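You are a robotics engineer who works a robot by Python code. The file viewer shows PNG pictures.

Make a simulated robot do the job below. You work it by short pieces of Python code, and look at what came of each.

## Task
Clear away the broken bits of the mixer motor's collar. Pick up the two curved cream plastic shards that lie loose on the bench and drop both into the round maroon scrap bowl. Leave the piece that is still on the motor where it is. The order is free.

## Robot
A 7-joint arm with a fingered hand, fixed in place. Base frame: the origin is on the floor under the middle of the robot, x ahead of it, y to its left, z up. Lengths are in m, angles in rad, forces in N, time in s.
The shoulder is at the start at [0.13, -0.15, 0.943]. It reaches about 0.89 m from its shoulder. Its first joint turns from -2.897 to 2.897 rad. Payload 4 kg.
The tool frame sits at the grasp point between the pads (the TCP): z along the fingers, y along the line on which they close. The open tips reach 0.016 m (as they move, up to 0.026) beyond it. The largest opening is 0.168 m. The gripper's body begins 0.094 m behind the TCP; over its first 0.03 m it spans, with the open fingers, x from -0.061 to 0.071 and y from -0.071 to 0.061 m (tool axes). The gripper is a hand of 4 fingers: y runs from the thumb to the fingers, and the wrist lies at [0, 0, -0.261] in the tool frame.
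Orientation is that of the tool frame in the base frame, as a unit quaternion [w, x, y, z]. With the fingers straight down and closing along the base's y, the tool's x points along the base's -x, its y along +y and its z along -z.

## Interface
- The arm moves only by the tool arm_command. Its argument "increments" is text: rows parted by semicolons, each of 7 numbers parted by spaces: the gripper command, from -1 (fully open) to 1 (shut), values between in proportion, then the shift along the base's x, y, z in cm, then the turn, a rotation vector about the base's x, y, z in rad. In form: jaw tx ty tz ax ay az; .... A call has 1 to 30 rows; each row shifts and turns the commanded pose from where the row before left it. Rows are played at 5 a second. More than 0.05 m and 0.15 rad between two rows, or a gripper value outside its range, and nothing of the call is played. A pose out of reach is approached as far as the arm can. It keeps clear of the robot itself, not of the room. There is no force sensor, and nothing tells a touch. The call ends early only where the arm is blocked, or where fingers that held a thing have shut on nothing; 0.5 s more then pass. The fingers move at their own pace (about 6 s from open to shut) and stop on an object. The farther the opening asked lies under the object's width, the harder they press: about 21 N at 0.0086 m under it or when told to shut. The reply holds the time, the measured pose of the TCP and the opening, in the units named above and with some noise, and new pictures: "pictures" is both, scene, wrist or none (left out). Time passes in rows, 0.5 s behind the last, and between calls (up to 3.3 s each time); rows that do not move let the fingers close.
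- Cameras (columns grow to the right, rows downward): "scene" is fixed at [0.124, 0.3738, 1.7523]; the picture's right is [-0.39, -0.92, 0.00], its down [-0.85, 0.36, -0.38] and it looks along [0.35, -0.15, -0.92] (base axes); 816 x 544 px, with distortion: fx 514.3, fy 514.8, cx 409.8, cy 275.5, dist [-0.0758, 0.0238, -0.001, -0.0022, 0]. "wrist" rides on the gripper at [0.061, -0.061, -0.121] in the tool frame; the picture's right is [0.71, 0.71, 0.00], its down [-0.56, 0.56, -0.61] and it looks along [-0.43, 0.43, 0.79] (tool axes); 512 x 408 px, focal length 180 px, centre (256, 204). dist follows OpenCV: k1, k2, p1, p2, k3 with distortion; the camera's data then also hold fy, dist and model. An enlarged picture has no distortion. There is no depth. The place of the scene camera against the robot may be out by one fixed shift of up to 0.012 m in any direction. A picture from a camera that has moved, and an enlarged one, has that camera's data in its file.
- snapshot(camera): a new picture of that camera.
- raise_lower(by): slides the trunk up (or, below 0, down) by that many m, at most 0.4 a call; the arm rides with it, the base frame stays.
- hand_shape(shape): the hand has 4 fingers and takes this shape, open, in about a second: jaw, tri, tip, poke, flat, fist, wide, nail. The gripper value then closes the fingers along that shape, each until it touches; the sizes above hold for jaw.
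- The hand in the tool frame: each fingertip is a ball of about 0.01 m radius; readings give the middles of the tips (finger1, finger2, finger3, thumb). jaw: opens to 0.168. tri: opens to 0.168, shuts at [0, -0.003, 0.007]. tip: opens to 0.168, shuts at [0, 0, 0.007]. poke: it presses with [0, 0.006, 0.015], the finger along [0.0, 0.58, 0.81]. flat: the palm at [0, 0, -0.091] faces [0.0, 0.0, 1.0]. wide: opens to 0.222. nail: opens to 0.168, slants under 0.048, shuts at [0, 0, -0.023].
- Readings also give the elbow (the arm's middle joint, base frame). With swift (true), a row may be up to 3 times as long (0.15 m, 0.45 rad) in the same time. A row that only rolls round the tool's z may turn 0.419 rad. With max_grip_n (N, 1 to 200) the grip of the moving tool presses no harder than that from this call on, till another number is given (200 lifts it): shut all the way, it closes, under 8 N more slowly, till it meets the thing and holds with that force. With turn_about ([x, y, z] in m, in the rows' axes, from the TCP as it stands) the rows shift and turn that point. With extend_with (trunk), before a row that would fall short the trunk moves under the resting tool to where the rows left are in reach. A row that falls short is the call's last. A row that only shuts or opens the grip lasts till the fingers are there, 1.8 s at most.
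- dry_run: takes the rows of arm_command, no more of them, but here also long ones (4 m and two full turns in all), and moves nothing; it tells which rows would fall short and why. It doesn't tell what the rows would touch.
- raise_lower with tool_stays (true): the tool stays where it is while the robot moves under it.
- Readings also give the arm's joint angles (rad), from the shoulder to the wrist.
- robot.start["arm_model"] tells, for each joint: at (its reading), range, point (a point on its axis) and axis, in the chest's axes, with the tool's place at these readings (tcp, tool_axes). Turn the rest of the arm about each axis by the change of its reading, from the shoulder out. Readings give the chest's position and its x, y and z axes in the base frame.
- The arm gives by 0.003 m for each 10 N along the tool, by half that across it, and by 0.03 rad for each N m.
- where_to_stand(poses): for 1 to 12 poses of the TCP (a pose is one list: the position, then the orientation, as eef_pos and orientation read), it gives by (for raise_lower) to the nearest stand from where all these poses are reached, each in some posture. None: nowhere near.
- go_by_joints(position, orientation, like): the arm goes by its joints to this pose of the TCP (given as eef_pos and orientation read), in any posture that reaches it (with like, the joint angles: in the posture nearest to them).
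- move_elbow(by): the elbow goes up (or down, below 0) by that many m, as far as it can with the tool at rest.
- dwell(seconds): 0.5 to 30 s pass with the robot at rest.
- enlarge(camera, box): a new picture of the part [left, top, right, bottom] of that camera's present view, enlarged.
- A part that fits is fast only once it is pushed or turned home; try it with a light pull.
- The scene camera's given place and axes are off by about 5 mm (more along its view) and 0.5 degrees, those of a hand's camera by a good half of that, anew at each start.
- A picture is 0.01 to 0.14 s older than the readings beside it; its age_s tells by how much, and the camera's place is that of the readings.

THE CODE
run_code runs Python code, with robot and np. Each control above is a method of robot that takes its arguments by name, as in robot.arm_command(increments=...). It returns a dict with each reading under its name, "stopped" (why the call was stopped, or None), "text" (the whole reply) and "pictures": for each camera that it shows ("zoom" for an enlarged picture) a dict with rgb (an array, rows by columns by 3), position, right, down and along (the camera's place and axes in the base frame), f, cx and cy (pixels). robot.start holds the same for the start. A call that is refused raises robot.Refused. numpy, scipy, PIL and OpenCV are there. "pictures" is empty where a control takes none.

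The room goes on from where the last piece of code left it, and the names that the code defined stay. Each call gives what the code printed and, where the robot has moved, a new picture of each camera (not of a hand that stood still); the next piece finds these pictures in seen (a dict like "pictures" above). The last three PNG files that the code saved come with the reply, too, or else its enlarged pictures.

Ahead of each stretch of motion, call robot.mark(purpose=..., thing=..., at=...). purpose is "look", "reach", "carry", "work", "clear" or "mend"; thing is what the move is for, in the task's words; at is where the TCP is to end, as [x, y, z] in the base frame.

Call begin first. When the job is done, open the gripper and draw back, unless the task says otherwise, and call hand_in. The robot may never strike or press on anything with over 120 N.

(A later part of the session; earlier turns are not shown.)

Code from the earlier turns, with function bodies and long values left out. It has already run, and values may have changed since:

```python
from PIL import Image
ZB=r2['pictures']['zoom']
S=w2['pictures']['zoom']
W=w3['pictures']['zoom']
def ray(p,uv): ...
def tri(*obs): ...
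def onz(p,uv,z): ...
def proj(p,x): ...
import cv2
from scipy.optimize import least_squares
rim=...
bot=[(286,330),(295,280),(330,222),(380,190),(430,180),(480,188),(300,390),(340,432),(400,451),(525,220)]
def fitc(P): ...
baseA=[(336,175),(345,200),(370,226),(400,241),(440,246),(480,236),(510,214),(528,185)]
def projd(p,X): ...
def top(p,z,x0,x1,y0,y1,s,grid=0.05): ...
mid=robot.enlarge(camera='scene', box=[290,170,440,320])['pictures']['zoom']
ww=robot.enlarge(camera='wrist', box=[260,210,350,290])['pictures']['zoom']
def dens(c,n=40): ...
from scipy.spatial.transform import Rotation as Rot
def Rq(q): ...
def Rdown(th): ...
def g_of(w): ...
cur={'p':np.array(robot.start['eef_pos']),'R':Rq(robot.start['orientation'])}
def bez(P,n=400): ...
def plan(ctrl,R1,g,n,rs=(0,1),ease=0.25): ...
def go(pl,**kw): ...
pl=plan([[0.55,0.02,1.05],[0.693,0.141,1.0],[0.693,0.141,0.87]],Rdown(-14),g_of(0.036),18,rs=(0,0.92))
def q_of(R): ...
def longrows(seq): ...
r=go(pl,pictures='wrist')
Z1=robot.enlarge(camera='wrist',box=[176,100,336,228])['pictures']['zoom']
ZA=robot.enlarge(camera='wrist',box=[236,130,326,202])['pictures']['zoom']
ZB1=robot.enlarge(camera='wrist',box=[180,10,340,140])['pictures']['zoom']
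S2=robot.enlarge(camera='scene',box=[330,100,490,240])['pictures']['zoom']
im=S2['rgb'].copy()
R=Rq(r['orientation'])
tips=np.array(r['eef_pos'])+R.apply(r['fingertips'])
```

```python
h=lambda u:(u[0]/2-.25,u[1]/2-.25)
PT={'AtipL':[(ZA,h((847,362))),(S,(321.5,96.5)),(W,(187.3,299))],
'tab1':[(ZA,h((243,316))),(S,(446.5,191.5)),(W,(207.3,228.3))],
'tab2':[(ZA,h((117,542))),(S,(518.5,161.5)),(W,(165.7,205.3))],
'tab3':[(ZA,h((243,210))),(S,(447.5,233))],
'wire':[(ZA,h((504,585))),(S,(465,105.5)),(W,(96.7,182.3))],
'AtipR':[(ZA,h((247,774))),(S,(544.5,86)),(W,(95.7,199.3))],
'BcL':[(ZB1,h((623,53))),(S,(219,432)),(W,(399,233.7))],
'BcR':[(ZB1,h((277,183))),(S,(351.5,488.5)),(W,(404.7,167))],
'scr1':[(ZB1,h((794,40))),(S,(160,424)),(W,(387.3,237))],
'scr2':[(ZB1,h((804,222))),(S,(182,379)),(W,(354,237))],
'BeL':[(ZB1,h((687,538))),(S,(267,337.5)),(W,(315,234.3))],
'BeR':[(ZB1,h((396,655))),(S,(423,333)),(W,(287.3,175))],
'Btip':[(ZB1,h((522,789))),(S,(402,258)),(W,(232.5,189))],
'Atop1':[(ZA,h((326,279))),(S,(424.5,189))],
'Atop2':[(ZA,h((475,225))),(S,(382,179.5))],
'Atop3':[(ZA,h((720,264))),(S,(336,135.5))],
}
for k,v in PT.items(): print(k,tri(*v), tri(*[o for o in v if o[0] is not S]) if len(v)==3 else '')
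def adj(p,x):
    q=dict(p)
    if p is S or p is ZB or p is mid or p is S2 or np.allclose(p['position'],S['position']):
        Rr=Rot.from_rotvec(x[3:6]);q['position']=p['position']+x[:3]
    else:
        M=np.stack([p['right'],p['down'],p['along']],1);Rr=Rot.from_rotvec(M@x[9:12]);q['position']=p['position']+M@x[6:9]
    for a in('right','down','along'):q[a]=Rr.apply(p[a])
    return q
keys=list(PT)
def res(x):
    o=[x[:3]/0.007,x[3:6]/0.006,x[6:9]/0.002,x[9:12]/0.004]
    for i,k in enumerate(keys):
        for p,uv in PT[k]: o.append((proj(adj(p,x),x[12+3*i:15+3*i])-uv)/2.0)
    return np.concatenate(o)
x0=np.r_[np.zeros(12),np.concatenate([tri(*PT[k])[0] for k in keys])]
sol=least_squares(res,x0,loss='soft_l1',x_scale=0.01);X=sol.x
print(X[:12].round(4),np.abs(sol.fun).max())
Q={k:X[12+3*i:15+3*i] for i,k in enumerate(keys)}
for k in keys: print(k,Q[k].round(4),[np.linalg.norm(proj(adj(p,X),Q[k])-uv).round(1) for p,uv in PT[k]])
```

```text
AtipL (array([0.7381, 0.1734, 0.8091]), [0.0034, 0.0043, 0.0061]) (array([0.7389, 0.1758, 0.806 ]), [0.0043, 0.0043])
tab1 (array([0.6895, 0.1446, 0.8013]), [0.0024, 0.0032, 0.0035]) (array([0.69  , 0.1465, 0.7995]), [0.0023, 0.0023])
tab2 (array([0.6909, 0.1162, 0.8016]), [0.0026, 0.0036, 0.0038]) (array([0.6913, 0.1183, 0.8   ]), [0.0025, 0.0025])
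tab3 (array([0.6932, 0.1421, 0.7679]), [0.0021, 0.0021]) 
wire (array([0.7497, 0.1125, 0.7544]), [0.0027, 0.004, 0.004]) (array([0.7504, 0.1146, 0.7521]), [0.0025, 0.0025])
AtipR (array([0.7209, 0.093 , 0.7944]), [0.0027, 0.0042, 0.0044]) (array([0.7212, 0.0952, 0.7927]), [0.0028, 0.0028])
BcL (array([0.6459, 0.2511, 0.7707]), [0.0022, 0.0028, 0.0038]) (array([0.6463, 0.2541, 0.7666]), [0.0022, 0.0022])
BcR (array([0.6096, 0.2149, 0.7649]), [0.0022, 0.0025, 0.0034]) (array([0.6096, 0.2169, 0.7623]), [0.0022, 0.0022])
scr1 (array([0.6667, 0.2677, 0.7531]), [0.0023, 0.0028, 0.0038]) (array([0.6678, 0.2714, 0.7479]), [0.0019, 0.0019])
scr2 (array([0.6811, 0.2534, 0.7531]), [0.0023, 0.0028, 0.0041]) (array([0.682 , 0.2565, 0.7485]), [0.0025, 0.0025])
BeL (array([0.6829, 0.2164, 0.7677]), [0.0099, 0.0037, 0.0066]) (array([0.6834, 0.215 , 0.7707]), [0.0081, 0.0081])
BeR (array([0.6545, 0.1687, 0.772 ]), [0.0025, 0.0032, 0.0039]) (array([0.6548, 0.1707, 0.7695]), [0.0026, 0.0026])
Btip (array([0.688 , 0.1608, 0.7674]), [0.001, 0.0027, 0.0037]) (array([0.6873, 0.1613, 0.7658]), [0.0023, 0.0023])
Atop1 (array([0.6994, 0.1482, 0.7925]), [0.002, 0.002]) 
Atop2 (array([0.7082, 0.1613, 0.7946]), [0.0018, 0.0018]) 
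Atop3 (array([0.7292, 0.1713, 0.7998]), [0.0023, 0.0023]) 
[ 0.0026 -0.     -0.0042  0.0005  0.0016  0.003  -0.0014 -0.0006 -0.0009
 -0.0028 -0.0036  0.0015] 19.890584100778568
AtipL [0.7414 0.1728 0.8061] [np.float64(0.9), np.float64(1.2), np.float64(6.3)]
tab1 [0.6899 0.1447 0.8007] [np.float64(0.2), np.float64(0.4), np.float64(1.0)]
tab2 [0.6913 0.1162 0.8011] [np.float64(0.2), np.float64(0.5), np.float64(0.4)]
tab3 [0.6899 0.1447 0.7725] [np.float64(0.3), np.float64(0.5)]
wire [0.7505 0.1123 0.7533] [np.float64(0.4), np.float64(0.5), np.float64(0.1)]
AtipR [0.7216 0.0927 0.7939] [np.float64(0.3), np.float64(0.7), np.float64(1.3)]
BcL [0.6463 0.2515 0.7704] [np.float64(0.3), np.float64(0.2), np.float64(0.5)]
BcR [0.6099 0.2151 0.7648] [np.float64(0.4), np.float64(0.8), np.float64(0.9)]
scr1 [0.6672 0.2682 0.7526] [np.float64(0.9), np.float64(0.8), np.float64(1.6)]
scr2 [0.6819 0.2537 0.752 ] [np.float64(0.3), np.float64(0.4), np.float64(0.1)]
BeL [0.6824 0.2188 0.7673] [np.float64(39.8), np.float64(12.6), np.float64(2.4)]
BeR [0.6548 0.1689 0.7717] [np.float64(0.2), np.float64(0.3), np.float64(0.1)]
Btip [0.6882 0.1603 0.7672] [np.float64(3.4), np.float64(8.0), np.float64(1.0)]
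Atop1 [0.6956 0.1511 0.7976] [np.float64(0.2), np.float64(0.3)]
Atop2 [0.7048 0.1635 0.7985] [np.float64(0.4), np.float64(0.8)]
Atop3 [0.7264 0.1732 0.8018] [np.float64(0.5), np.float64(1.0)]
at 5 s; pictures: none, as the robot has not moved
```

```python
PT['AtipL']=PT['AtipL'][:2];PT.pop('Btip')
PT['BeL']=[(ZB1,h((687,538))),(S,(284,291.5)),(W,(297.7,242.3))]
keys=list(PT)
x0=np.r_[np.zeros(12),np.concatenate([tri(*PT[k])[0] for k in keys])]
sol=least_squares(res,x0,loss='soft_l1',x_scale=0.01);X=sol.x
print(X[:12].round(4),np.abs(sol.fun).max())
Q={k:X[12+3*i:15+3*i] for i,k in enumerate(keys)}
for k in keys: print(k,Q[k].round(4),[float(np.linalg.norm(proj(adj(p,X),Q[k])-uv).round(1)) for p,uv in PT[k]])
ZT=0.7522
Za=adj(ZA,X)
print('base',fitc([onz(Za,h(u),ZT) for u in [(262,216),(325,158),(400,122),(500,104),(580,114),(660,152),(700,186)]]), fitc([onz(adj(S,X),u,ZT) for u in baseA]))
inner=[onz(Za,h(u),0.798) for u in [(177,675),(185,530),(222,420),(262,375),(340,303),(480,254),(560,253),(645,288)]]
ci,_=fitc(inner);print('inner',ci,_)
for u in [(215,480),(240,550),(280,597),(268,760)]:
    zs=np.arange(0.74,0.81,0.001);d=[abs(np.linalg.norm(onz(Za,h(u),z)[:2]-ci[:2])-ci[2]) for z in zs];z=zs[np.argmin(d)];p=onz(Za,h(u),z)
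    print(u,p.round(4),np.degrees(np.arctan2(p[1]-ci[1],p[0]-ci[0]))%360)
for k in ('AtipL','tab1','tab2','AtipR','Atop1'):
    v=Q[k][:2]-ci[:2];print(k,np.degrees(np.arctan2(v[1],v[0]))%360,np.linalg.norm(v))
Zb=adj(ZB,X)
print('bottom',fitc([onz(Zb,u,ZT+0.004) for u in bot]))
for z in (0.84,0.85,0.86): print(z,fitc([onz(Zb,u,z) for u in rim]))
print('board',tri((adj(mid,X),(397,288)),(adj(ww,X),(255,222))))
```

```text
[ 0.0018 -0.0001 -0.003   0.0005  0.0017  0.0036 -0.0012 -0.0005 -0.0007
 -0.0023 -0.0039  0.0015] 0.9769242781045958
AtipL [0.7432 0.172  0.803 ] [0.2, 0.4]
tab1 [0.69   0.1446 0.8005] [0.2, 0.6, 0.7]
tab2 [0.6914 0.1161 0.8009] [0.2, 0.5, 0.3]
tab3 [0.6901 0.1446 0.7721] [0.1, 0.2]
wire [0.7506 0.1122 0.7531] [0.2, 0.4, 0.2]
AtipR [0.7217 0.0927 0.7937] [0.4, 0.6, 1.7]
BcL [0.6465 0.2515 0.7698] [0.2, 0.2, 0.3]
BcR [0.61   0.215  0.7643] [0.5, 1.0, 1.0]
scr1 [0.6674 0.2683 0.752 ] [0.7, 0.6, 1.4]
scr2 [0.6821 0.2538 0.7514] [0.4, 0.5, 0.2]
BeL [0.6876 0.2099 0.7763] [0.2, 0.5, 1.0]
BeR [0.655  0.1688 0.7714] [0.1, 0.1, 0.2]
Atop1 [0.6958 0.151  0.7973] [0.0, 0.0]
Atop2 [0.7051 0.1634 0.7981] [0.5, 1.1]
Atop3 [0.7267 0.1731 0.8013] [0.3, 0.6]
base (array([0.7315, 0.1338, 0.0355]), np.float64(0.0001)) (array([0.733 , 0.1325, 0.0374]), np.float64(0.0002))
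inner [0.7315 0.1317 0.0372] 0.0013
(215, 480) [0.6943 0.132  0.81  ] 179.52593718543824
(240, 550) [0.7182 0.0971 0.75  ] 248.9531303079354
(280, 597) [0.7257 0.0951 0.753 ] 260.97717324505413
(268, 760) [0.7231 0.0953 0.793 ] 257.05017027615406
AtipL 73.79987556369578 0.04196814226908968
tab1 162.68213327621868 0.0434461522883714
tab2 201.22734267498967 0.04298230729401537
AtipR 255.91692107645355 0.04024146203329161
Atop1 151.63200735881068 0.0405598879120707
bottom (array([0.3814, 0.5531, 0.0678]), np.float64(0.0007))
0.84 (array([0.3838, 0.5546, 0.0903]), np.float64(0.0019))
0.85 (array([0.381 , 0.5526, 0.0893]), np.float64(0.0019))
0.86 (array([0.3781, 0.5506, 0.0883]), np.float64(0.0019))
board (array([0.5676, 0.2923, 0.8094]), [0.0033, 0.0033])
at 5 s; pictures: none, as the robot has not moved
```

```python
GA=[0.6925,0.1334,0.791]
robot.mark(purpose='reach',thing='standing curved cream plastic shard',at=GA)
pl=plan([[0.6925,0.1334,0.85],GA],Rdown(-2),g_of(0.032),7,rs=(0,0.6))
pl['rows']+='; 1 0 0 0 0 0 0; 1 0 0 0 0 0 0'
r=go(pl,max_grip_n=10)
robot.enlarge(camera='wrist',box=[186,130,336,250])
robot.enlarge(camera='scene',box=[340,130,476,250])
```

```text
max step 0.0151 max rot 0.066
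clock: 8.6
eef_pos: [0.6919, 0.1315, 0.7922]
orientation: [0.001, 0.72, 0.694, -0.001]
finger_gap: 0.0072
shape: tip
fingertips: [[0.1113, 0.0002, -0.0025], [0.0002, 0.012, 0.006], [-0.1119, -0.0001, -0.0027], [-0.0004, -0.0124, 0.006]]
joint angles: [0.15, -0.475, 0.892, 1.187, 0.003, 1.063, 0.36]
elbow: [0.4389, 0.0456, 1.1588]
joints allow a turn about the tool's z of: [2.793, -3.316]
trunk travel left (down, up): [-0.507, 0.083]
chest position: [0.0002, -0.0002, 1.023]
chest axes: [[1.0, 0.0, -0.0001], [0.0, 1.0, -0.0001], [0.0001, 0.0001, 1.0]]
at 9 s; pictures: scene, wrist, 029_zoom.png, 030_zoom.png
```

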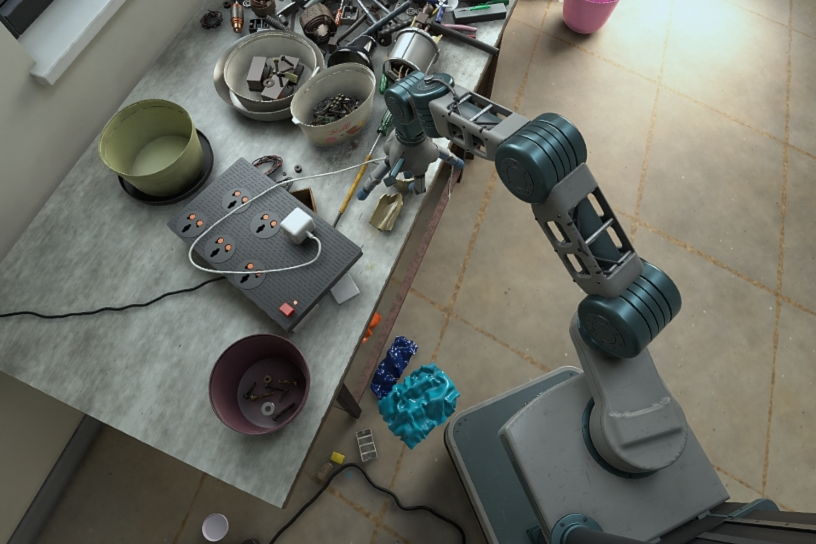

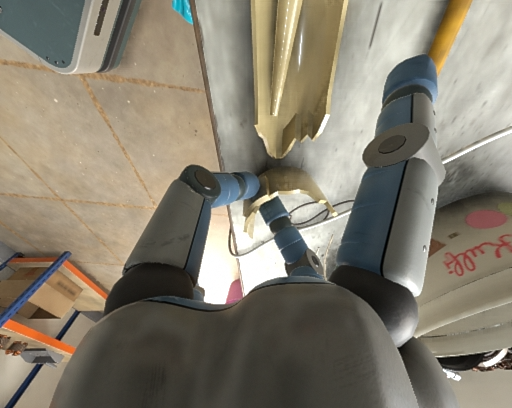

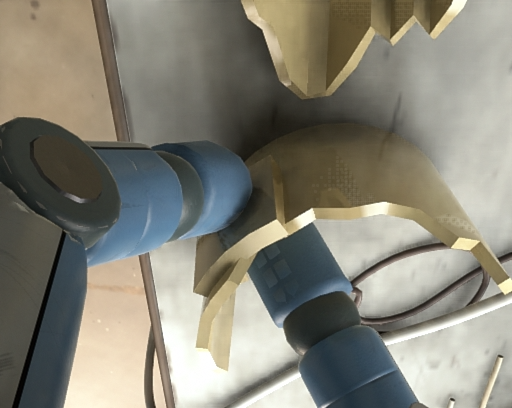

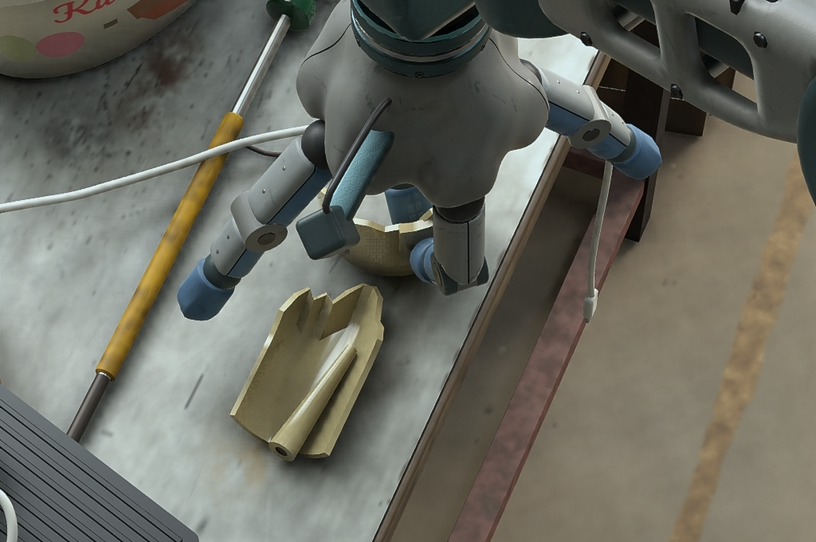

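```python
ZB2=robot.enlarge(camera='wrist',box=[190,0,400,168])['pictures']['zoom']
DA=[0.381-0.012*np.cos(np.radians(30)),0.5526-0.012*np.sin(np.radians(30)),0.858]
robot.mark(purpose='carry',thing='standing curved cream plastic shard to the maroon scrap bowl',at=DA)
pl=plan([[GA[0],GA[1],0.90],[GA[0]-0.02,GA[1]+0.02,1.0],[DA[0]+0.02,DA[1]-0.03,1.0],[DA[0],DA[1],0.96],DA],Rdown(30),1,26,rs=(0.1,0.85))
print(pl['P'].round(3))
print(robot.dry_run(increments=pl['rows'])['text'])
r=go(pl)
robot.enlarge(camera='scene',box=[170,290,370,450])
```

```text
max step 0.0345 max rot 0.038
[[0.692 0.133 0.791]
 [0.692 0.133 0.794]
 [0.692 0.134 0.802]
 [0.692 0.134 0.815]
 [0.69  0.136 0.833]
 [0.686 0.142 0.856]
 [0.676 0.153 0.881]
 [0.66  0.173 0.905]
 [0.642 0.196 0.923]
 [0.623 0.221 0.937]
 [0.602 0.246 0.947]
 [0.582 0.273 0.956]
 [0.561 0.3   0.962]
 [0.54  0.327 0.966]
 [0.518 0.354 0.969]
 [0.497 0.381 0.97 ]
 [0.476 0.408 0.969]
 [0.455 0.436 0.966]
 [0.434 0.463 0.961]
 [0.414 0.489 0.953]
 [0.395 0.514 0.939]
 [0.381 0.532 0.92 ]
 [0.374 0.542 0.9  ]
 [0.371 0.546 0.882]
 [0.371 0.546 0.869]
 [0.371 0.547 0.861]
 [0.371 0.547 0.858]]
every row is in reach
fingertips at the last pose, as now bent (base frame): [[0.315, 0.643, 0.861], [0.381, 0.552, 0.853], [0.426, 0.449, 0.862], [0.36, 0.54, 0.853]]
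clock: 14.1
eef_pos: [0.3707, 0.5461, 0.8571]
orientation: [0.001, 0.5, 0.866, -0.003]
finger_gap: 0.0072
shape: tip
fingertips: [[0.0973, 0.001, 0.0048], [0.0002, 0.012, 0.006], [-0.0967, -0.0001, 0.0041], [-0.0004, -0.0124, 0.006]]
joint angles: [-0.464, -0.775, 0.827, 1.061, -0.002, 1.258, 0.717]
elbow: [0.2817, 0.2797, 1.1714]
joints allow a turn about the tool's z of: [2.269, -3.665]
trunk travel left (down, up): [-0.507, 0.083]
chest position: [0.0001, -0.0001, 1.0232]
chest axes: [[1.0, 0.0, 0.0], [0.0, 1.0, -0.0002], [0.0, 0.0002, 1.0]]
at 14 s; pictures: scene, wrist, 032_zoom.png, 035_zoom.png
```

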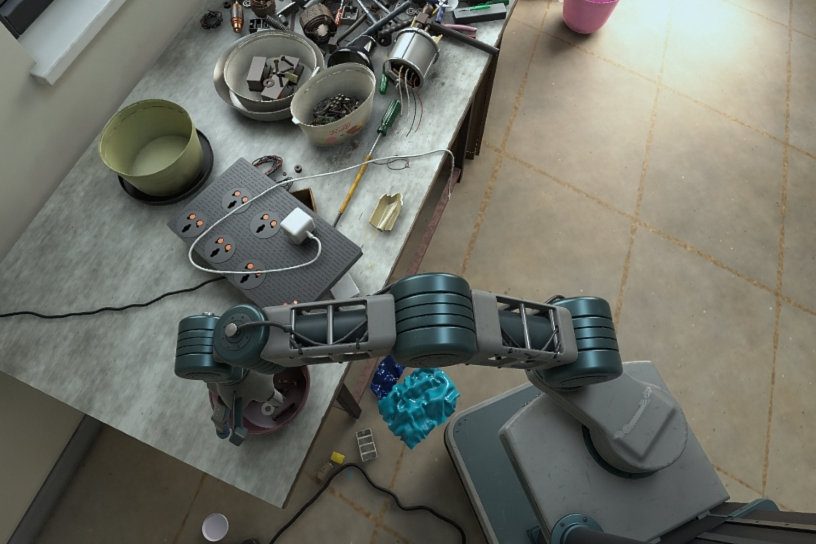

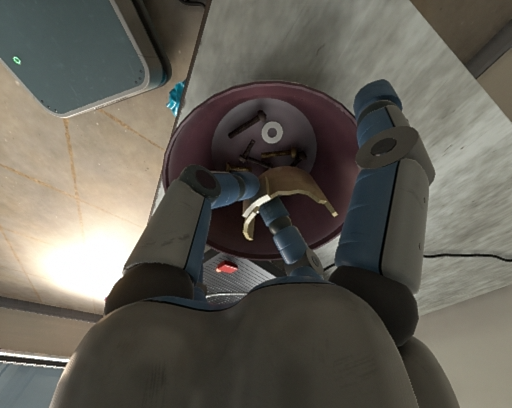

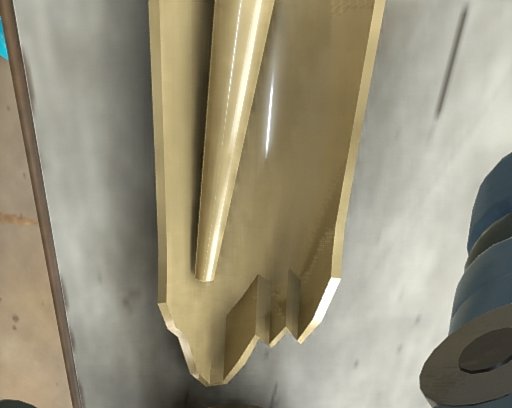

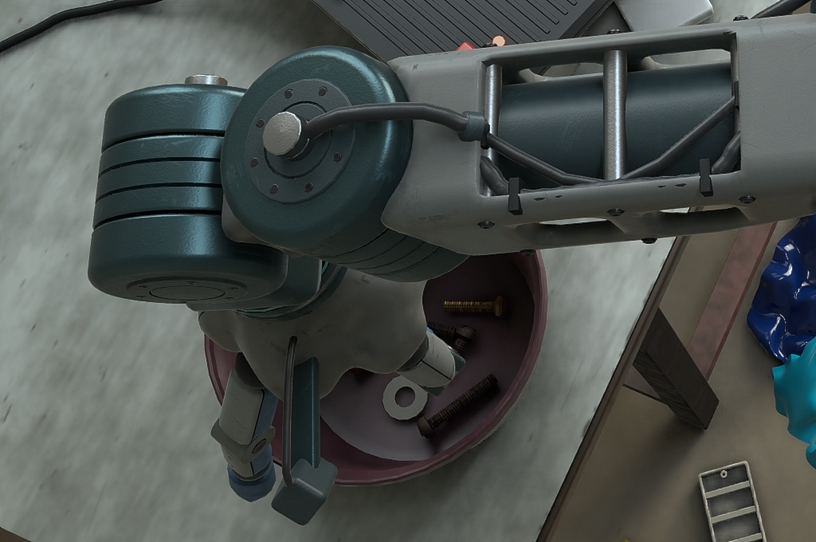

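```python
Zn=robot.enlarge(camera='scene', box=[190,310,350,450])['pictures']['zoom']
im=Zn['rgb'].copy()
for u in rim+bot: cv2.circle(im,u,2,(255,255,0),-1)
Image.fromarray(im).save('a.png')
Wb=robot.enlarge(camera='wrist',box=[140,60,420,280])['pictures']['zoom']
im=cv2.resize(Wb['rgb'],None,fx=2,fy=2,interpolation=cv2.INTER_CUBIC)
im=np.clip(255*(im/255.)**0.7,0,255).astype('u1')
for z,col in ((0.84,(255,0,0)),(0.85,(0,255,0))):
    c,_=fitc([onz(Zb,u,z) for u in rim])
    for a in np.linspace(0,2*np.pi,60):
        u=proj(adj(Wb,X),[c[0]+c[2]*np.cos(a),c[1]+c[2]*np.sin(a),z])*2;cv2.circle(im,(int(u[0]),int(u[1])),2,col,-1)
Image.fromarray(im).save('b.png')
S3=robot.enlarge(camera='scene', box=[340,150,440,265])['pictures']['zoom']
Image.fromarray(S3['rgb']).save('c.png')
```

```text
at 14 s; pictures: a.png, b.png, c.png
```

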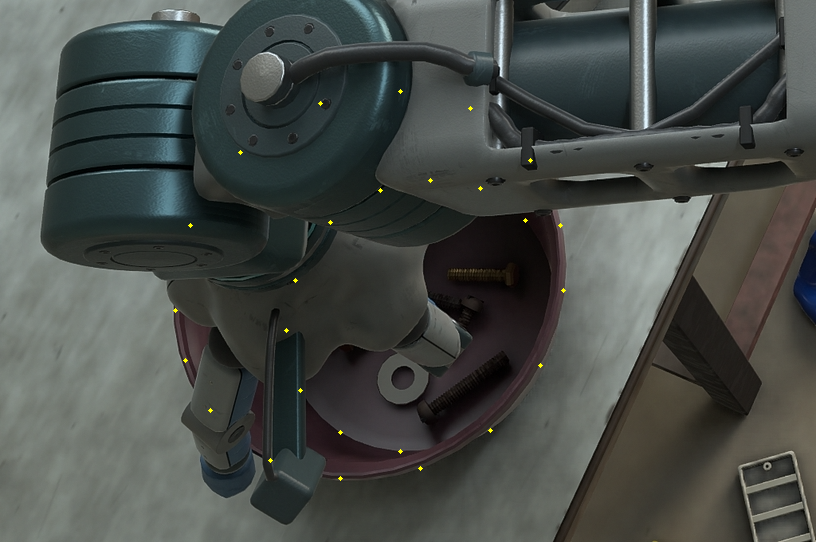

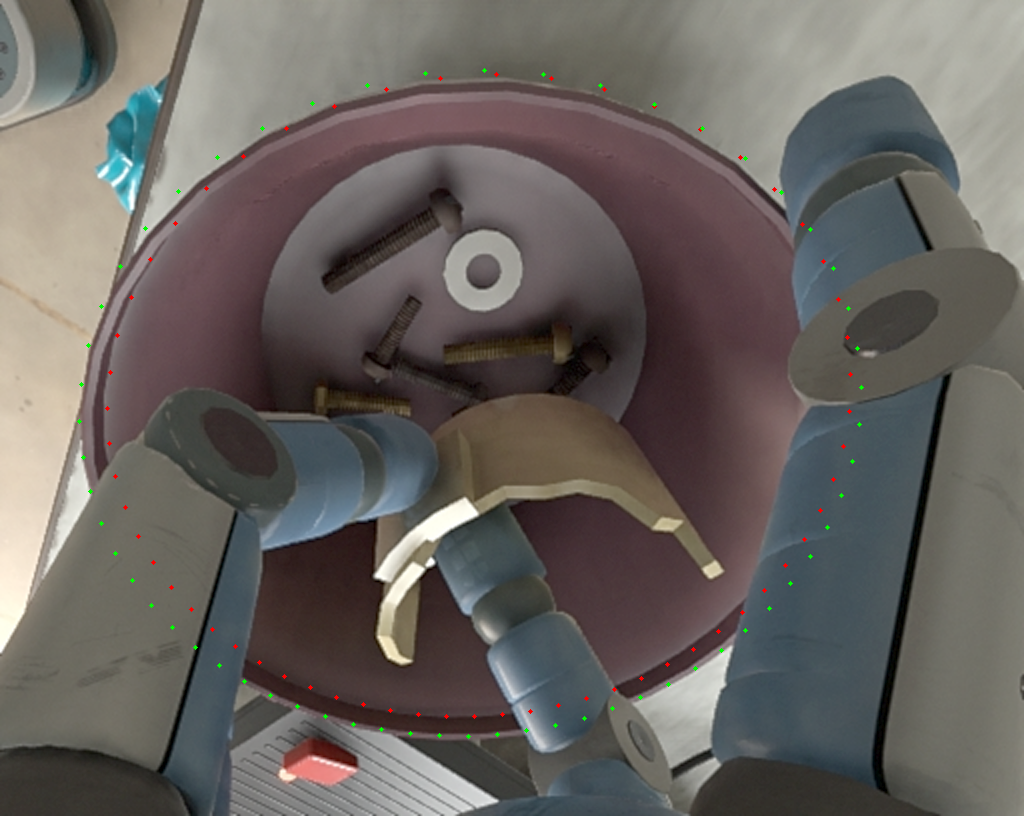

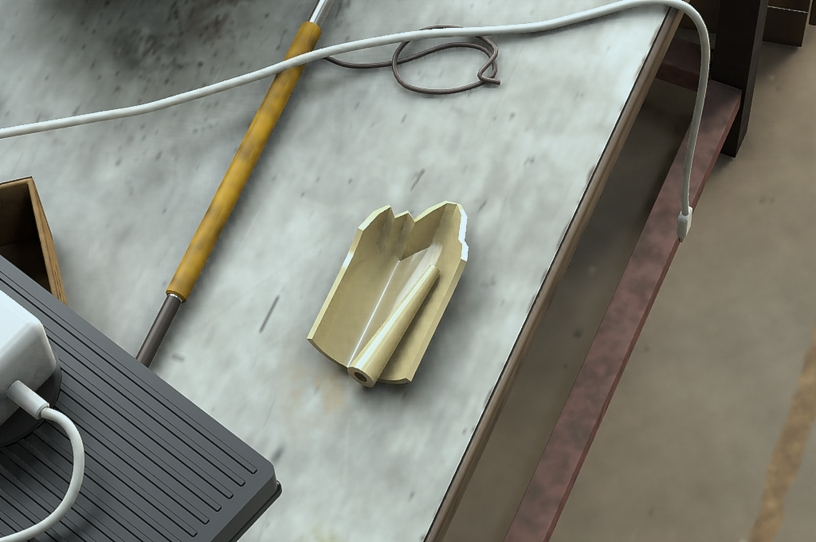

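```python
ax=np.array([np.cos(np.radians(-45.4)),np.sin(np.radians(-45.4)),0])
cB=(Q['BcL']+Q['BcR'])/2+ax*0.041
print(cB)
RB=Rot.from_rotvec(ax*np.radians(5))*Rdown(56.5)
print(RB.as_matrix().round(3))
GB=np.array([cB[0],cB[1],0.7665])-RB.apply([0,0,0.007])
print('GB',GB,[ (GB+RB.apply(t)).round(4) for t in ([0,.047,.007],[0,-.047,.007],[.124,0,-.013],[-.124,0,-.013])])
robot.mark(purpose='clear',thing='first shard, dropped into the maroon scrap bowl',at=[float(x) for x in DA])
r=robot.arm_command(increments='%.3f 0 0 0 0 0 0'%g_of(0.034));print(r['finger_gap'],r['fingertips'])
PB=GB+[0,0,0.075]
robot.mark(purpose='reach',thing='lying curved cream plastic shard',at=[float(x) for x in GB])
pl=plan([[DA[0],DA[1],0.95],[DA[0]+0.03,DA[1]-0.04,0.97],[PB[0]-0.03,PB[1]+0.03,0.96],[PB[0],PB[1],0.92],PB],RB,g_of(0.072),21,rs=(0.12,0.9))
print(pl['P'].round(3))
r=go(pl)
Z4=robot.enlarge(camera='wrist',box=[180,80,340,208])['pictures']['zoom']
robot.enlarge(camera='scene', box=[190,310,350,450])
```

```text
[0.65704174 0.20407302 0.76706363]
[[-0.833  0.549  0.062]
 [ 0.552  0.831  0.061]
 [-0.018  0.085 -0.996]]
GB [0.65660734 0.20364465 0.77347336] [array([0.6829, 0.2431, 0.7705]), array([0.6312, 0.165 , 0.7625]), array([0.5525, 0.2714, 0.7842]), array([0.7591, 0.1343, 0.7887])]
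0.0349 [[0.124, 0.0006, -0.0129], [0.0009, 0.0266, 0.0068], [-0.1244, -0.0002, -0.014], [-0.0003, -0.0264, 0.0062]]
max step 0.0343 max rot 0.038
[[0.371 0.547 0.858]
 [0.371 0.547 0.861]
 [0.371 0.546 0.871]
 [0.373 0.544 0.887]
 [0.379 0.536 0.907]
 [0.393 0.518 0.926]
 [0.413 0.493 0.938]
 [0.435 0.467 0.944]
 [0.456 0.441 0.948]
 [0.478 0.415 0.949]
 [0.5   0.388 0.949]
 [0.522 0.362 0.948]
 [0.544 0.336 0.945]
 [0.566 0.31  0.941]
 [0.587 0.284 0.934]
 [0.609 0.259 0.926]
 [0.629 0.235 0.913]
 [0.645 0.217 0.896]
 [0.653 0.207 0.877]
 [0.656 0.204 0.861]
 [0.657 0.204 0.852]
 [0.657 0.204 0.848]]
clock: 20.2
eef_pos: [0.6563, 0.2018, 0.8486]
orientation: [0.021, 0.289, 0.956, 0.038]
finger_gap: 0.0719
shape: tip
fingertips: [[0.1233, 0.0, -0.012], [-0.0001, 0.0458, 0.0077], [-0.1242, -0.0005, -0.0124], [-0.0002, -0.0458, 0.0067]]
joint angles: [0.215, -0.695, 0.716, 1.295, -0.052, 1.049, -0.457]
elbow: [0.3989, 0.0577, 1.1964]
joints allow a turn about the tool's z of: [3.491, -2.618]
trunk travel left (down, up): [-0.507, 0.083]
chest position: [0.0, -0.0002, 1.0239]
chest axes: [[1.0, 0.0, -0.0001], [0.0, 1.0, -0.0001], [0.0001, 0.0001, 1.0]]
at 20 s; pictures: scene, wrist, 042_zoom.png, 043_zoom.png
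```

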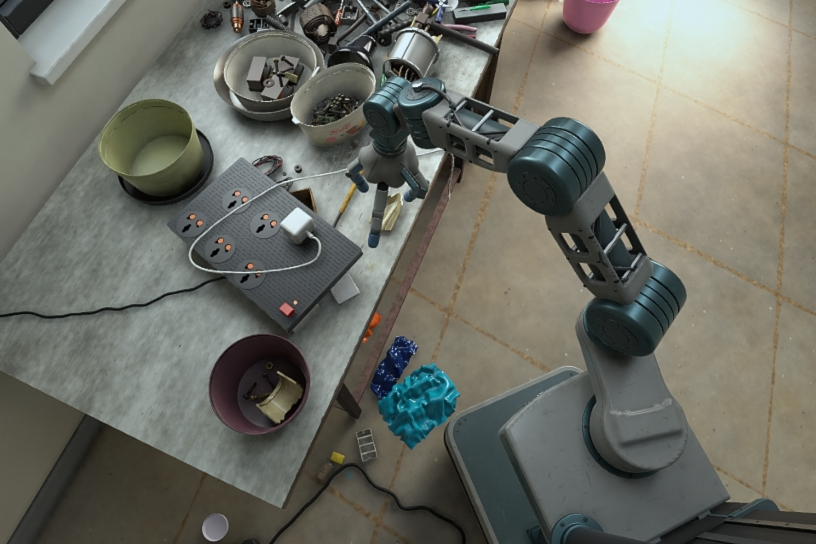

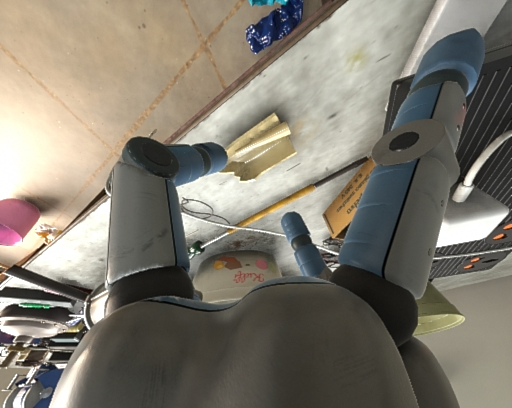

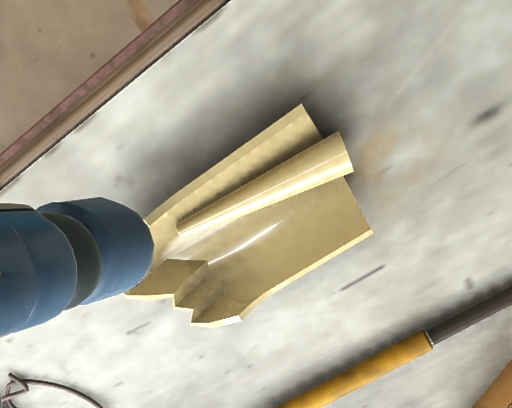

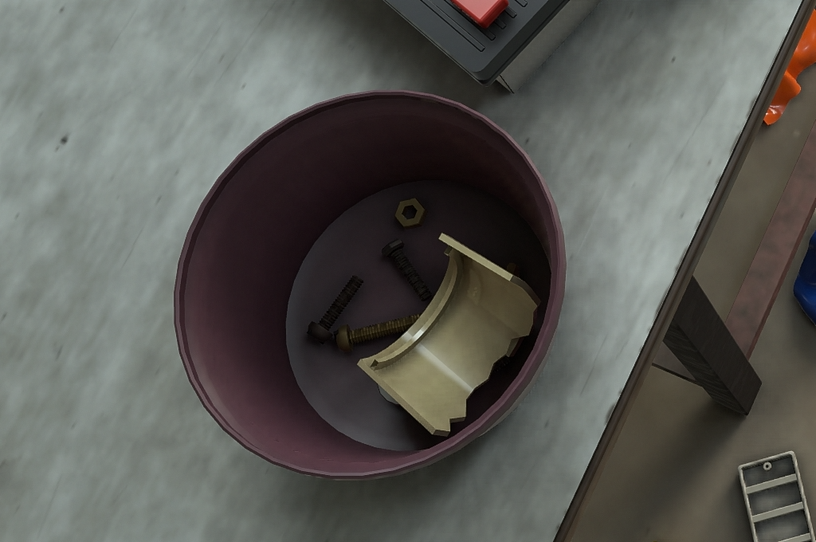

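```python
Z5=robot.enlarge(camera='wrist',box=[340,40,440,120])['pictures']['zoom']
Image.fromarray(cv2.resize(Z5['rgb'],None,fx=2,fy=2,interpolation=cv2.INTER_CUBIC)).save('a.png')
im=cv2.resize(Z4['rgb'],None,fx=2,fy=2,interpolation=cv2.INTER_CUBIC)
for k in ('BcL','BcR','BeL','BeR','scr1','scr2','wire'):
    u=proj(adj(Z4,X),Q[k])*2+.5;print(k,u.round(1));cv2.circle(im,(int(u[0]),int(u[1])),2,(255,0,0),-1)
Image.fromarray(im).save('b.png')
S4=robot.enlarge(camera='scene', box=[320,190,420,280])['pictures']['zoom']
Image.fromarray(S4['rgb']).save('c.png')
print(proj(adj(Z5,X),[0.5676,0.2923,0.8094])*2)
```

```text
BcL [744.7 456.9]
BcR [600.3 193.9]
BeL [479.3 631.8]
BeR [282.8 428.9]
scr1 [768.4 524.1]
scr2 [680.  573.1]
wire [ 11.7 741.2]
[560.27048438 481.54228814]
at 20 s; pictures: a.png, b.png, c.png
```

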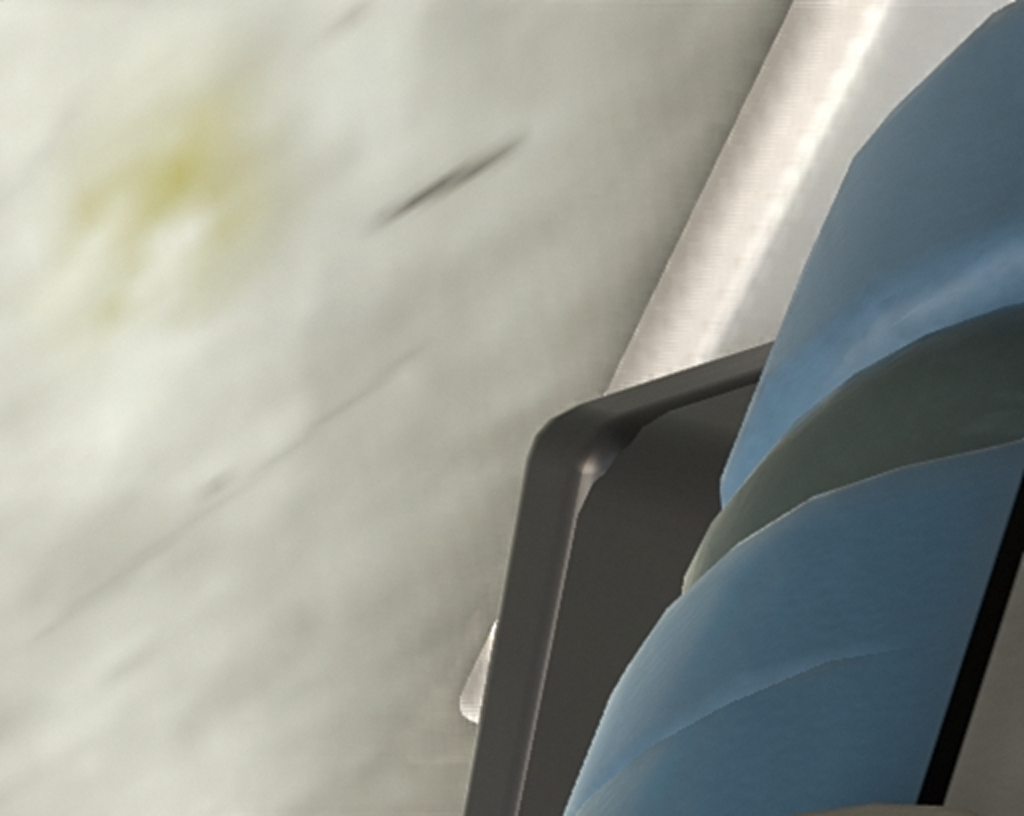

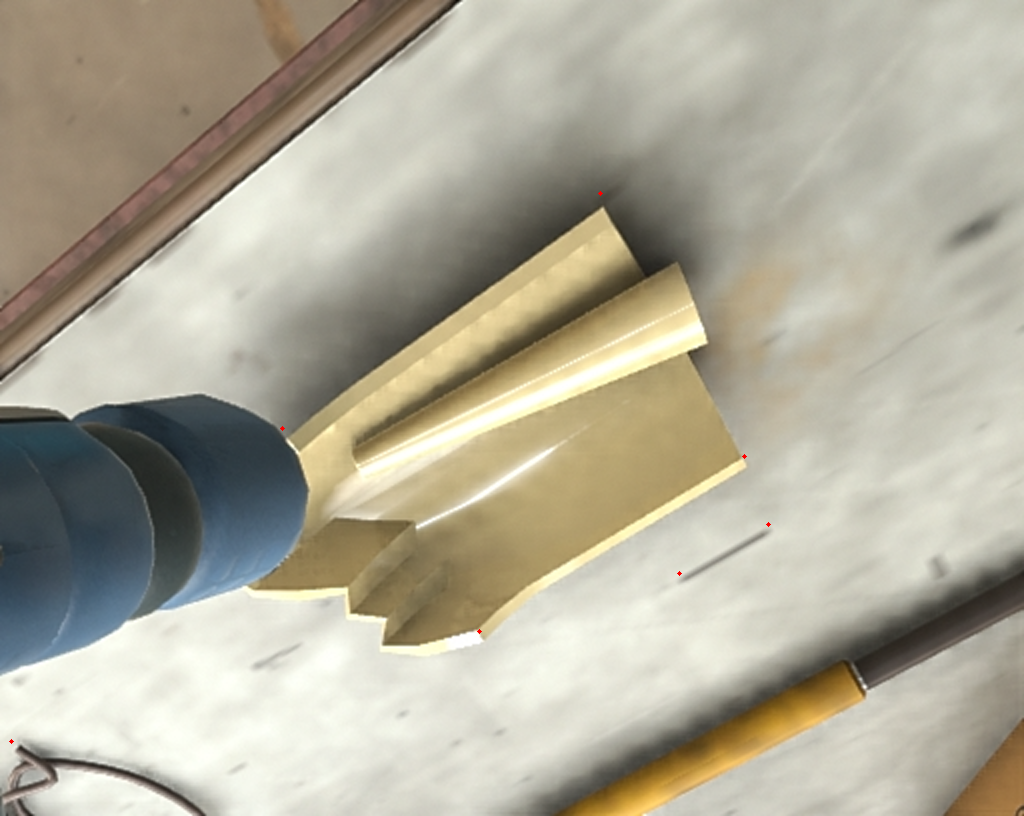

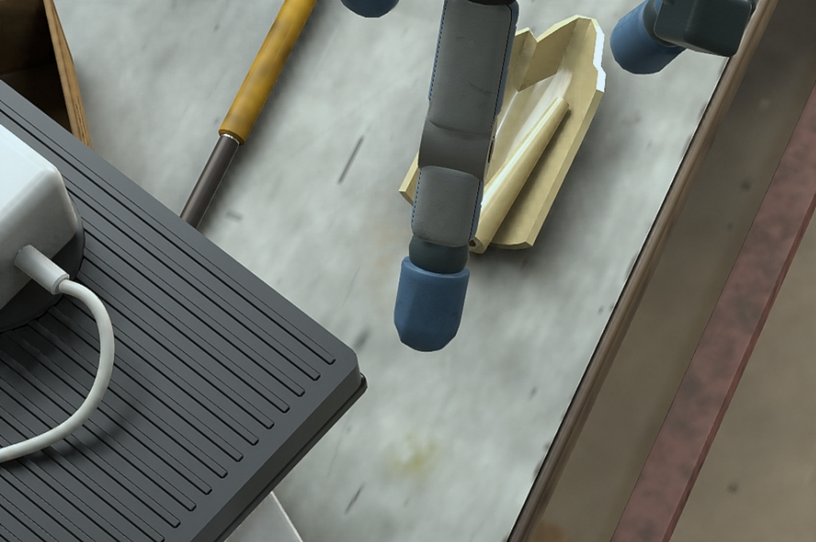

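```python
for k,u in {'BcL':(746,466),'BcR':(603,207),'BeL':(484,641),'scr1':(770,531),'scr2':(681,581),'wire':(18,747)}.items(): PT[k].append((Z4,h(u)))
PT['BeL'].append((ZB2,(341,278)));PT['BeR'].append((ZB2,(158,304)))
PT['lip']=[(Z5,h((545,425))),(S4,(367,382))]
PT['btop']=[(Z5,h((615,455))),(S4,(356,358))]
keys=list(PT)
x0=np.r_[np.zeros(12),np.concatenate([tri(*PT[k])[0] for k in keys])]
sol=least_squares(res,x0,loss='soft_l1',x_scale=0.01);X=sol.x
print(X[:12].round(4),np.abs(sol.fun).max())
Q={k:X[12+3*i:15+3*i] for i,k in enumerate(keys)}
for k in keys: print(k,Q[k].round(4),[float(np.linalg.norm(proj(adj(p,X),Q[k])-uv).round(1)) for p,uv in PT[k]])
print('left edge kink',onz(adj(Z4,X),h((530,590)),Q['BcL'][2]), 'right',onz(adj(Z4,X),h((355,385)),Q['BcR'][2]))
print(cur['p'],r['eef_pos'],np.degrees((Rq(r['orientation'])*RB.inv()).as_rotvec()))
for k in('lip','btop','BcL','BcR','BeL','BeR'): print(k,RB.inv().apply(Q[k]-GB).round(4))
```

```text
[-0.005  -0.0006 -0.0001  0.0015 -0.0019  0.0071  0.     -0.0013 -0.0023
 -0.0034 -0.0046  0.0018] 7.30030553661021
AtipL [0.7447 0.1732 0.8016] [0.1, 0.2]
tab1 [0.6906 0.1459 0.8   ] [0.2, 0.7, 0.5]
tab2 [0.692  0.1172 0.8005] [0.3, 0.5, 0.4]
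tab3 [0.6906 0.1458 0.7715] [0.1, 0.2]
wire [0.7515 0.1135 0.7528] [0.5, 0.5, 0.7, 0.9]
AtipR [0.7224 0.0936 0.7933] [0.4, 0.5, 2.0]
BcL [0.6468 0.2534 0.7693] [0.2, 1.1, 0.6, 1.1]
BcR [0.6102 0.2168 0.7639] [0.3, 1.9, 0.7, 1.4]
scr1 [0.6678 0.2703 0.7513] [0.7, 1.4, 1.6, 0.8]
scr2 [0.6826 0.2557 0.7508] [0.3, 0.8, 0.1, 1.2]
BeL [0.6878 0.2116 0.776 ] [1.1, 0.6, 0.9, 2.4, 2.4]
BeR [0.6549 0.1702 0.7709] [1.1, 0.6, 0.2, 1.5]
Atop1 [0.6965 0.1522 0.7965] [0.0, 0.1]
Atop2 [0.7059 0.1646 0.7972] [0.6, 1.1]
Atop3 [0.7279 0.1743 0.8   ] [0.2, 0.5]
lip [0.5632 0.2934 0.8046] [0.2, 0.4]
btop [0.5638 0.2909 0.817 ] [1.2, 15.2]
left edge kink [0.67981194 0.21999676 0.76927314] right [0.64681741 0.18108424 0.76392762]
[0.65660734 0.20364465 0.84847336] [0.6563, 0.2018, 0.8486] [-0.02794775  0.00288279 -0.14104725]
lip [ 0.1269  0.026  -0.0314]
btop [ 0.1247  0.0253 -0.0438]
BcL [0.0358 0.0356 0.0066]
BcR [ 0.0461 -0.0154  0.0074]
BeL [-0.0216  0.024  -0.0001]
BeR [-0.017  -0.029   0.0004]
at 20 s; pictures: none, as the robot has not moved
```

```python
cB=(Q['BcL']+Q['BcR'])/2+ax*0.039
GB=np.array([cB[0],cB[1],0.7665])-RB.apply([0,0,0.007]);print(GB)
cur['p']=np.array(r['eef_pos'])
robot.mark(purpose='reach',thing='lying curved cream plastic shard',at=[float(x) for x in GB])
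pl=plan([GB+[0,0,0.05],GB],RB,g_of(0.070),7)
pl['rows']+='; %.4f 0 0 0 0 0 0; 1 0 0 0 0 0 0'%g_of(0.070)
r=go(pl,max_grip_n=8)
Z6=robot.enlarge(camera='wrist',box=[176,120,346,256])['pictures']['zoom']
robot.enlarge(camera='scene',box=[320,150,450,280])
```

```text
[0.65541151 0.20688436 0.77347336]
max step 0.0143 max rot 0.0
clock: 23.8
eef_pos: [0.6543, 0.2073, 0.7739]
orientation: [0.021, 0.289, 0.956, 0.038]
finger_gap: 0.0357
shape: tip
fingertips: [[0.1217, 0.0001, -0.0112], [-0.0014, 0.0251, 0.006], [-0.1226, -0.0004, -0.0106], [0.0005, -0.0276, 0.0064]]
joint angles: [0.211, -0.703, 0.846, 1.342, -0.038, 0.871, -0.459]
elbow: [0.4121, 0.0693, 1.1716]
joints allow a turn about the tool's z of: [3.665, -2.618]
trunk travel left (down, up): [-0.508, 0.082]
chest position: [0.0, -0.0002, 1.0239]
chest axes: [[1.0, 0.0, 0.0], [0.0, 1.0, -0.0001], [0.0, 0.0001, 1.0]]
stopped in row 9: the held thing left the tool; the commanded pose is now the measured one
at 24 s; pictures: scene, wrist, 048_zoom.png, 049_zoom.png
```

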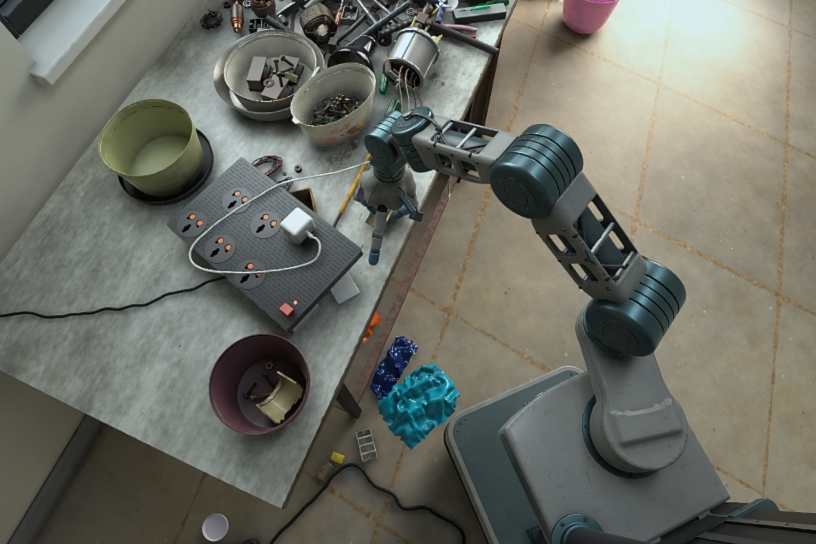

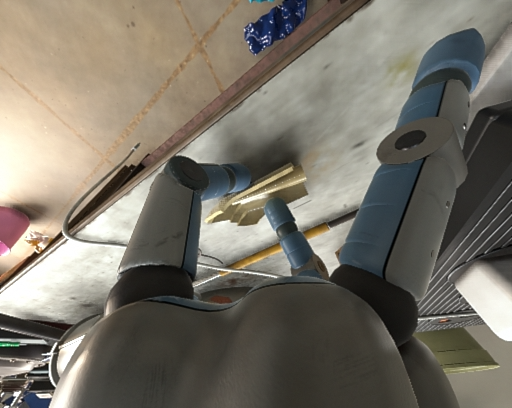

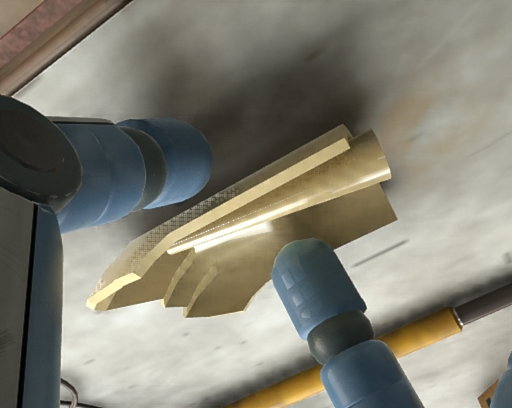

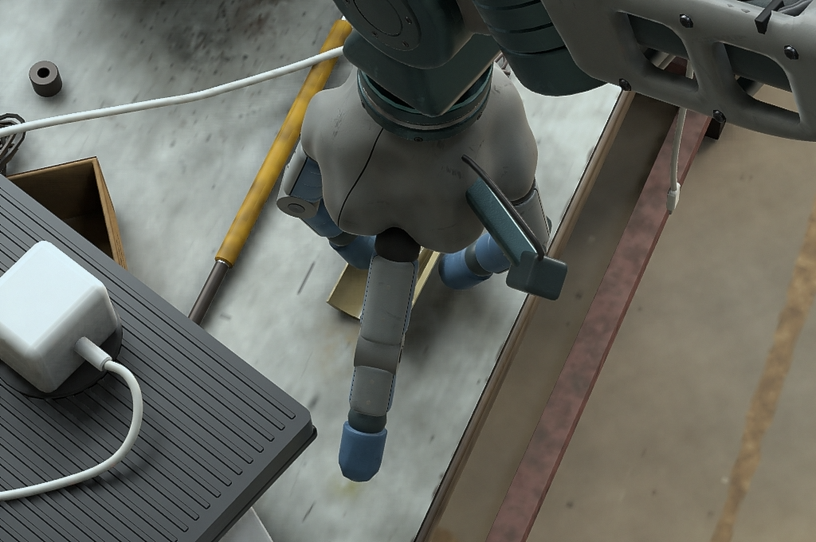

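```python
s=robot.snapshot(camera='wrist');print(s['text'])
Z7=robot.enlarge(camera='wrist',box=[190,140,320,244])['pictures']['zoom']
Image.fromarray(cv2.resize(Z7['rgb'],None,fx=2,fy=2,interpolation=cv2.INTER_CUBIC)).save('a.png')
S7=robot.enlarge(camera='scene',box=[350,175,420,250])['pictures']['zoom']
Image.fromarray(S7['rgb']).save('b.png')
print(robot.dry_run(increments='1 0 0 0 0 0 0')['text'])
```

```text
taken
every row is in reach
fingertips at the last pose, as now bent (base frame): [[0.551, 0.276, 0.785], [0.666, 0.224, 0.769], [0.757, 0.138, 0.789], [0.645, 0.193, 0.766]]
at 24 s; pictures: scene, wrist, a.png, b.png
```

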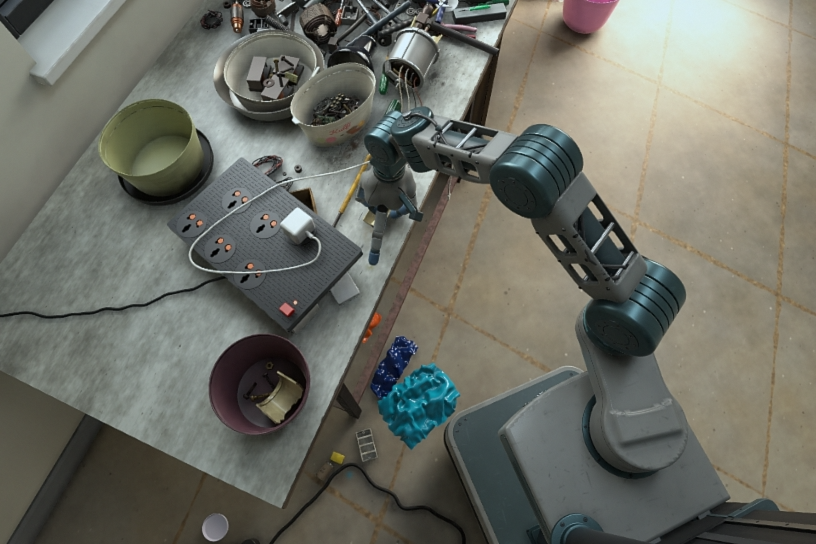

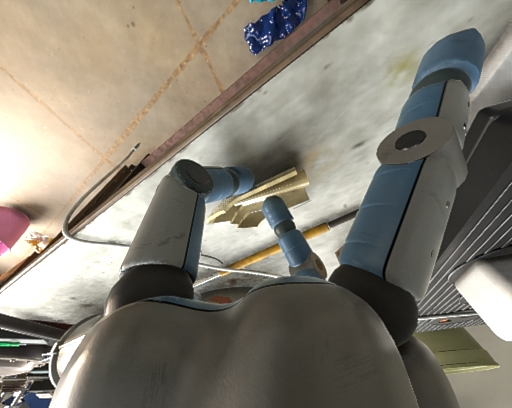

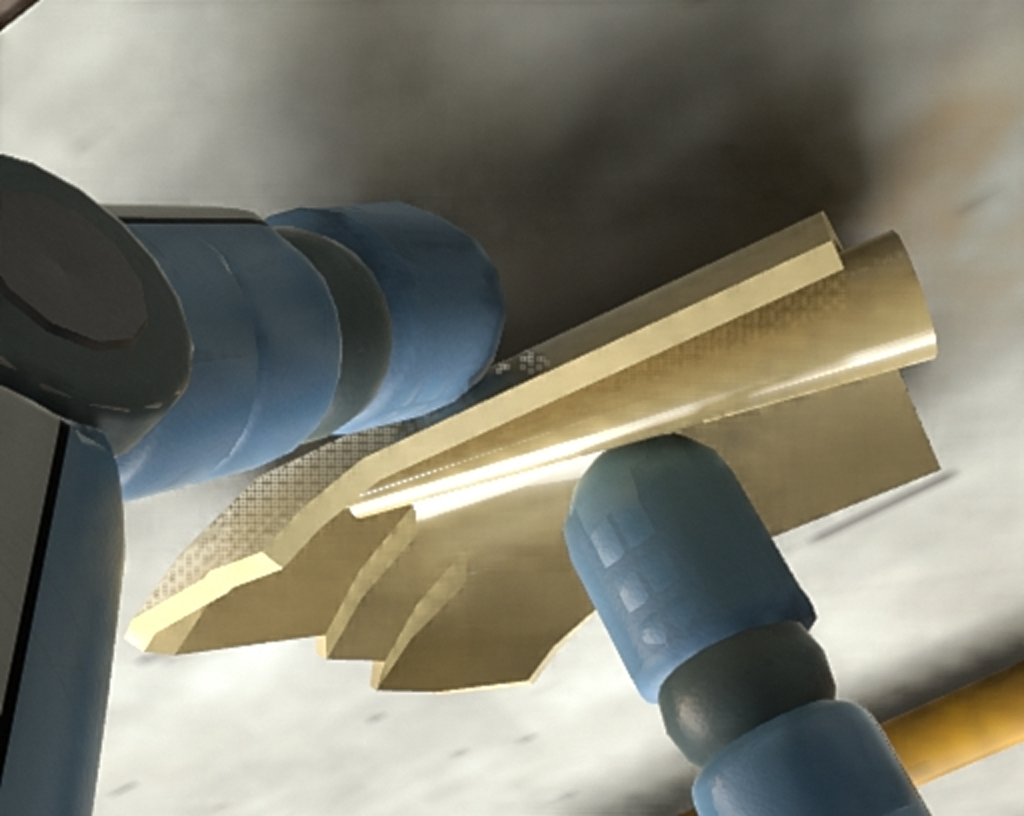

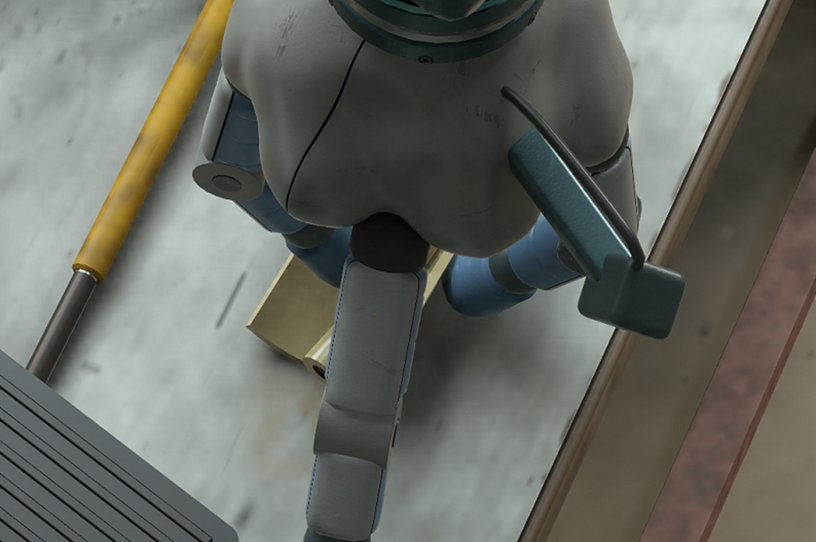

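```python
cur['p']=np.array(r['eef_pos']);cur['R']=Rq(r['orientation'])
robot.mark(purpose='carry',thing='lying curved cream plastic shard to the maroon scrap bowl',at=[0.392,0.56,0.865])
r=robot.arm_command(increments='1 0 0 0 0 0 0; 1 0 0 0.4 0 0 0; 1 0 0 0.8 0 0 0; 1 0 0 0.8 0 0 0');print(r['text'])
cur['p']=cur['p']+[0,0,0.02]
Z8=robot.enlarge(camera='wrist',box=[190,140,320,244])['pictures']['zoom']
S8=robot.enlarge(camera='scene',box=[350,175,420,250])['pictures']['zoom']
```

```text
clock: 25.6
eef_pos: [0.6549, 0.2076, 0.7939]
orientation: [0.021, 0.29, 0.956, 0.038]
finger_gap: 0.0123
shape: tip
fingertips: [[0.105, -0.0001, 0.0022], [-0.0006, 0.0099, 0.0038], [-0.1054, -0.0003, 0.0018], [-0.0008, -0.0111, 0.005]]
joint angles: [0.206, -0.696, 0.808, 1.335, -0.042, 0.916, -0.457]
elbow: [0.4112, 0.0682, 1.1804]
joints allow a turn about the tool's z of: [3.491, -2.618]
trunk travel left (down, up): [-0.508, 0.082]
chest position: [0.0001, -0.0002, 1.0239]
chest axes: [[1.0, 0.0, -0.0002], [0.0, 1.0, -0.0001], [0.0002, 0.0001, 1.0]]
at 26 s; pictures: scene, wrist, 057_zoom.png, 058_zoom.png
```

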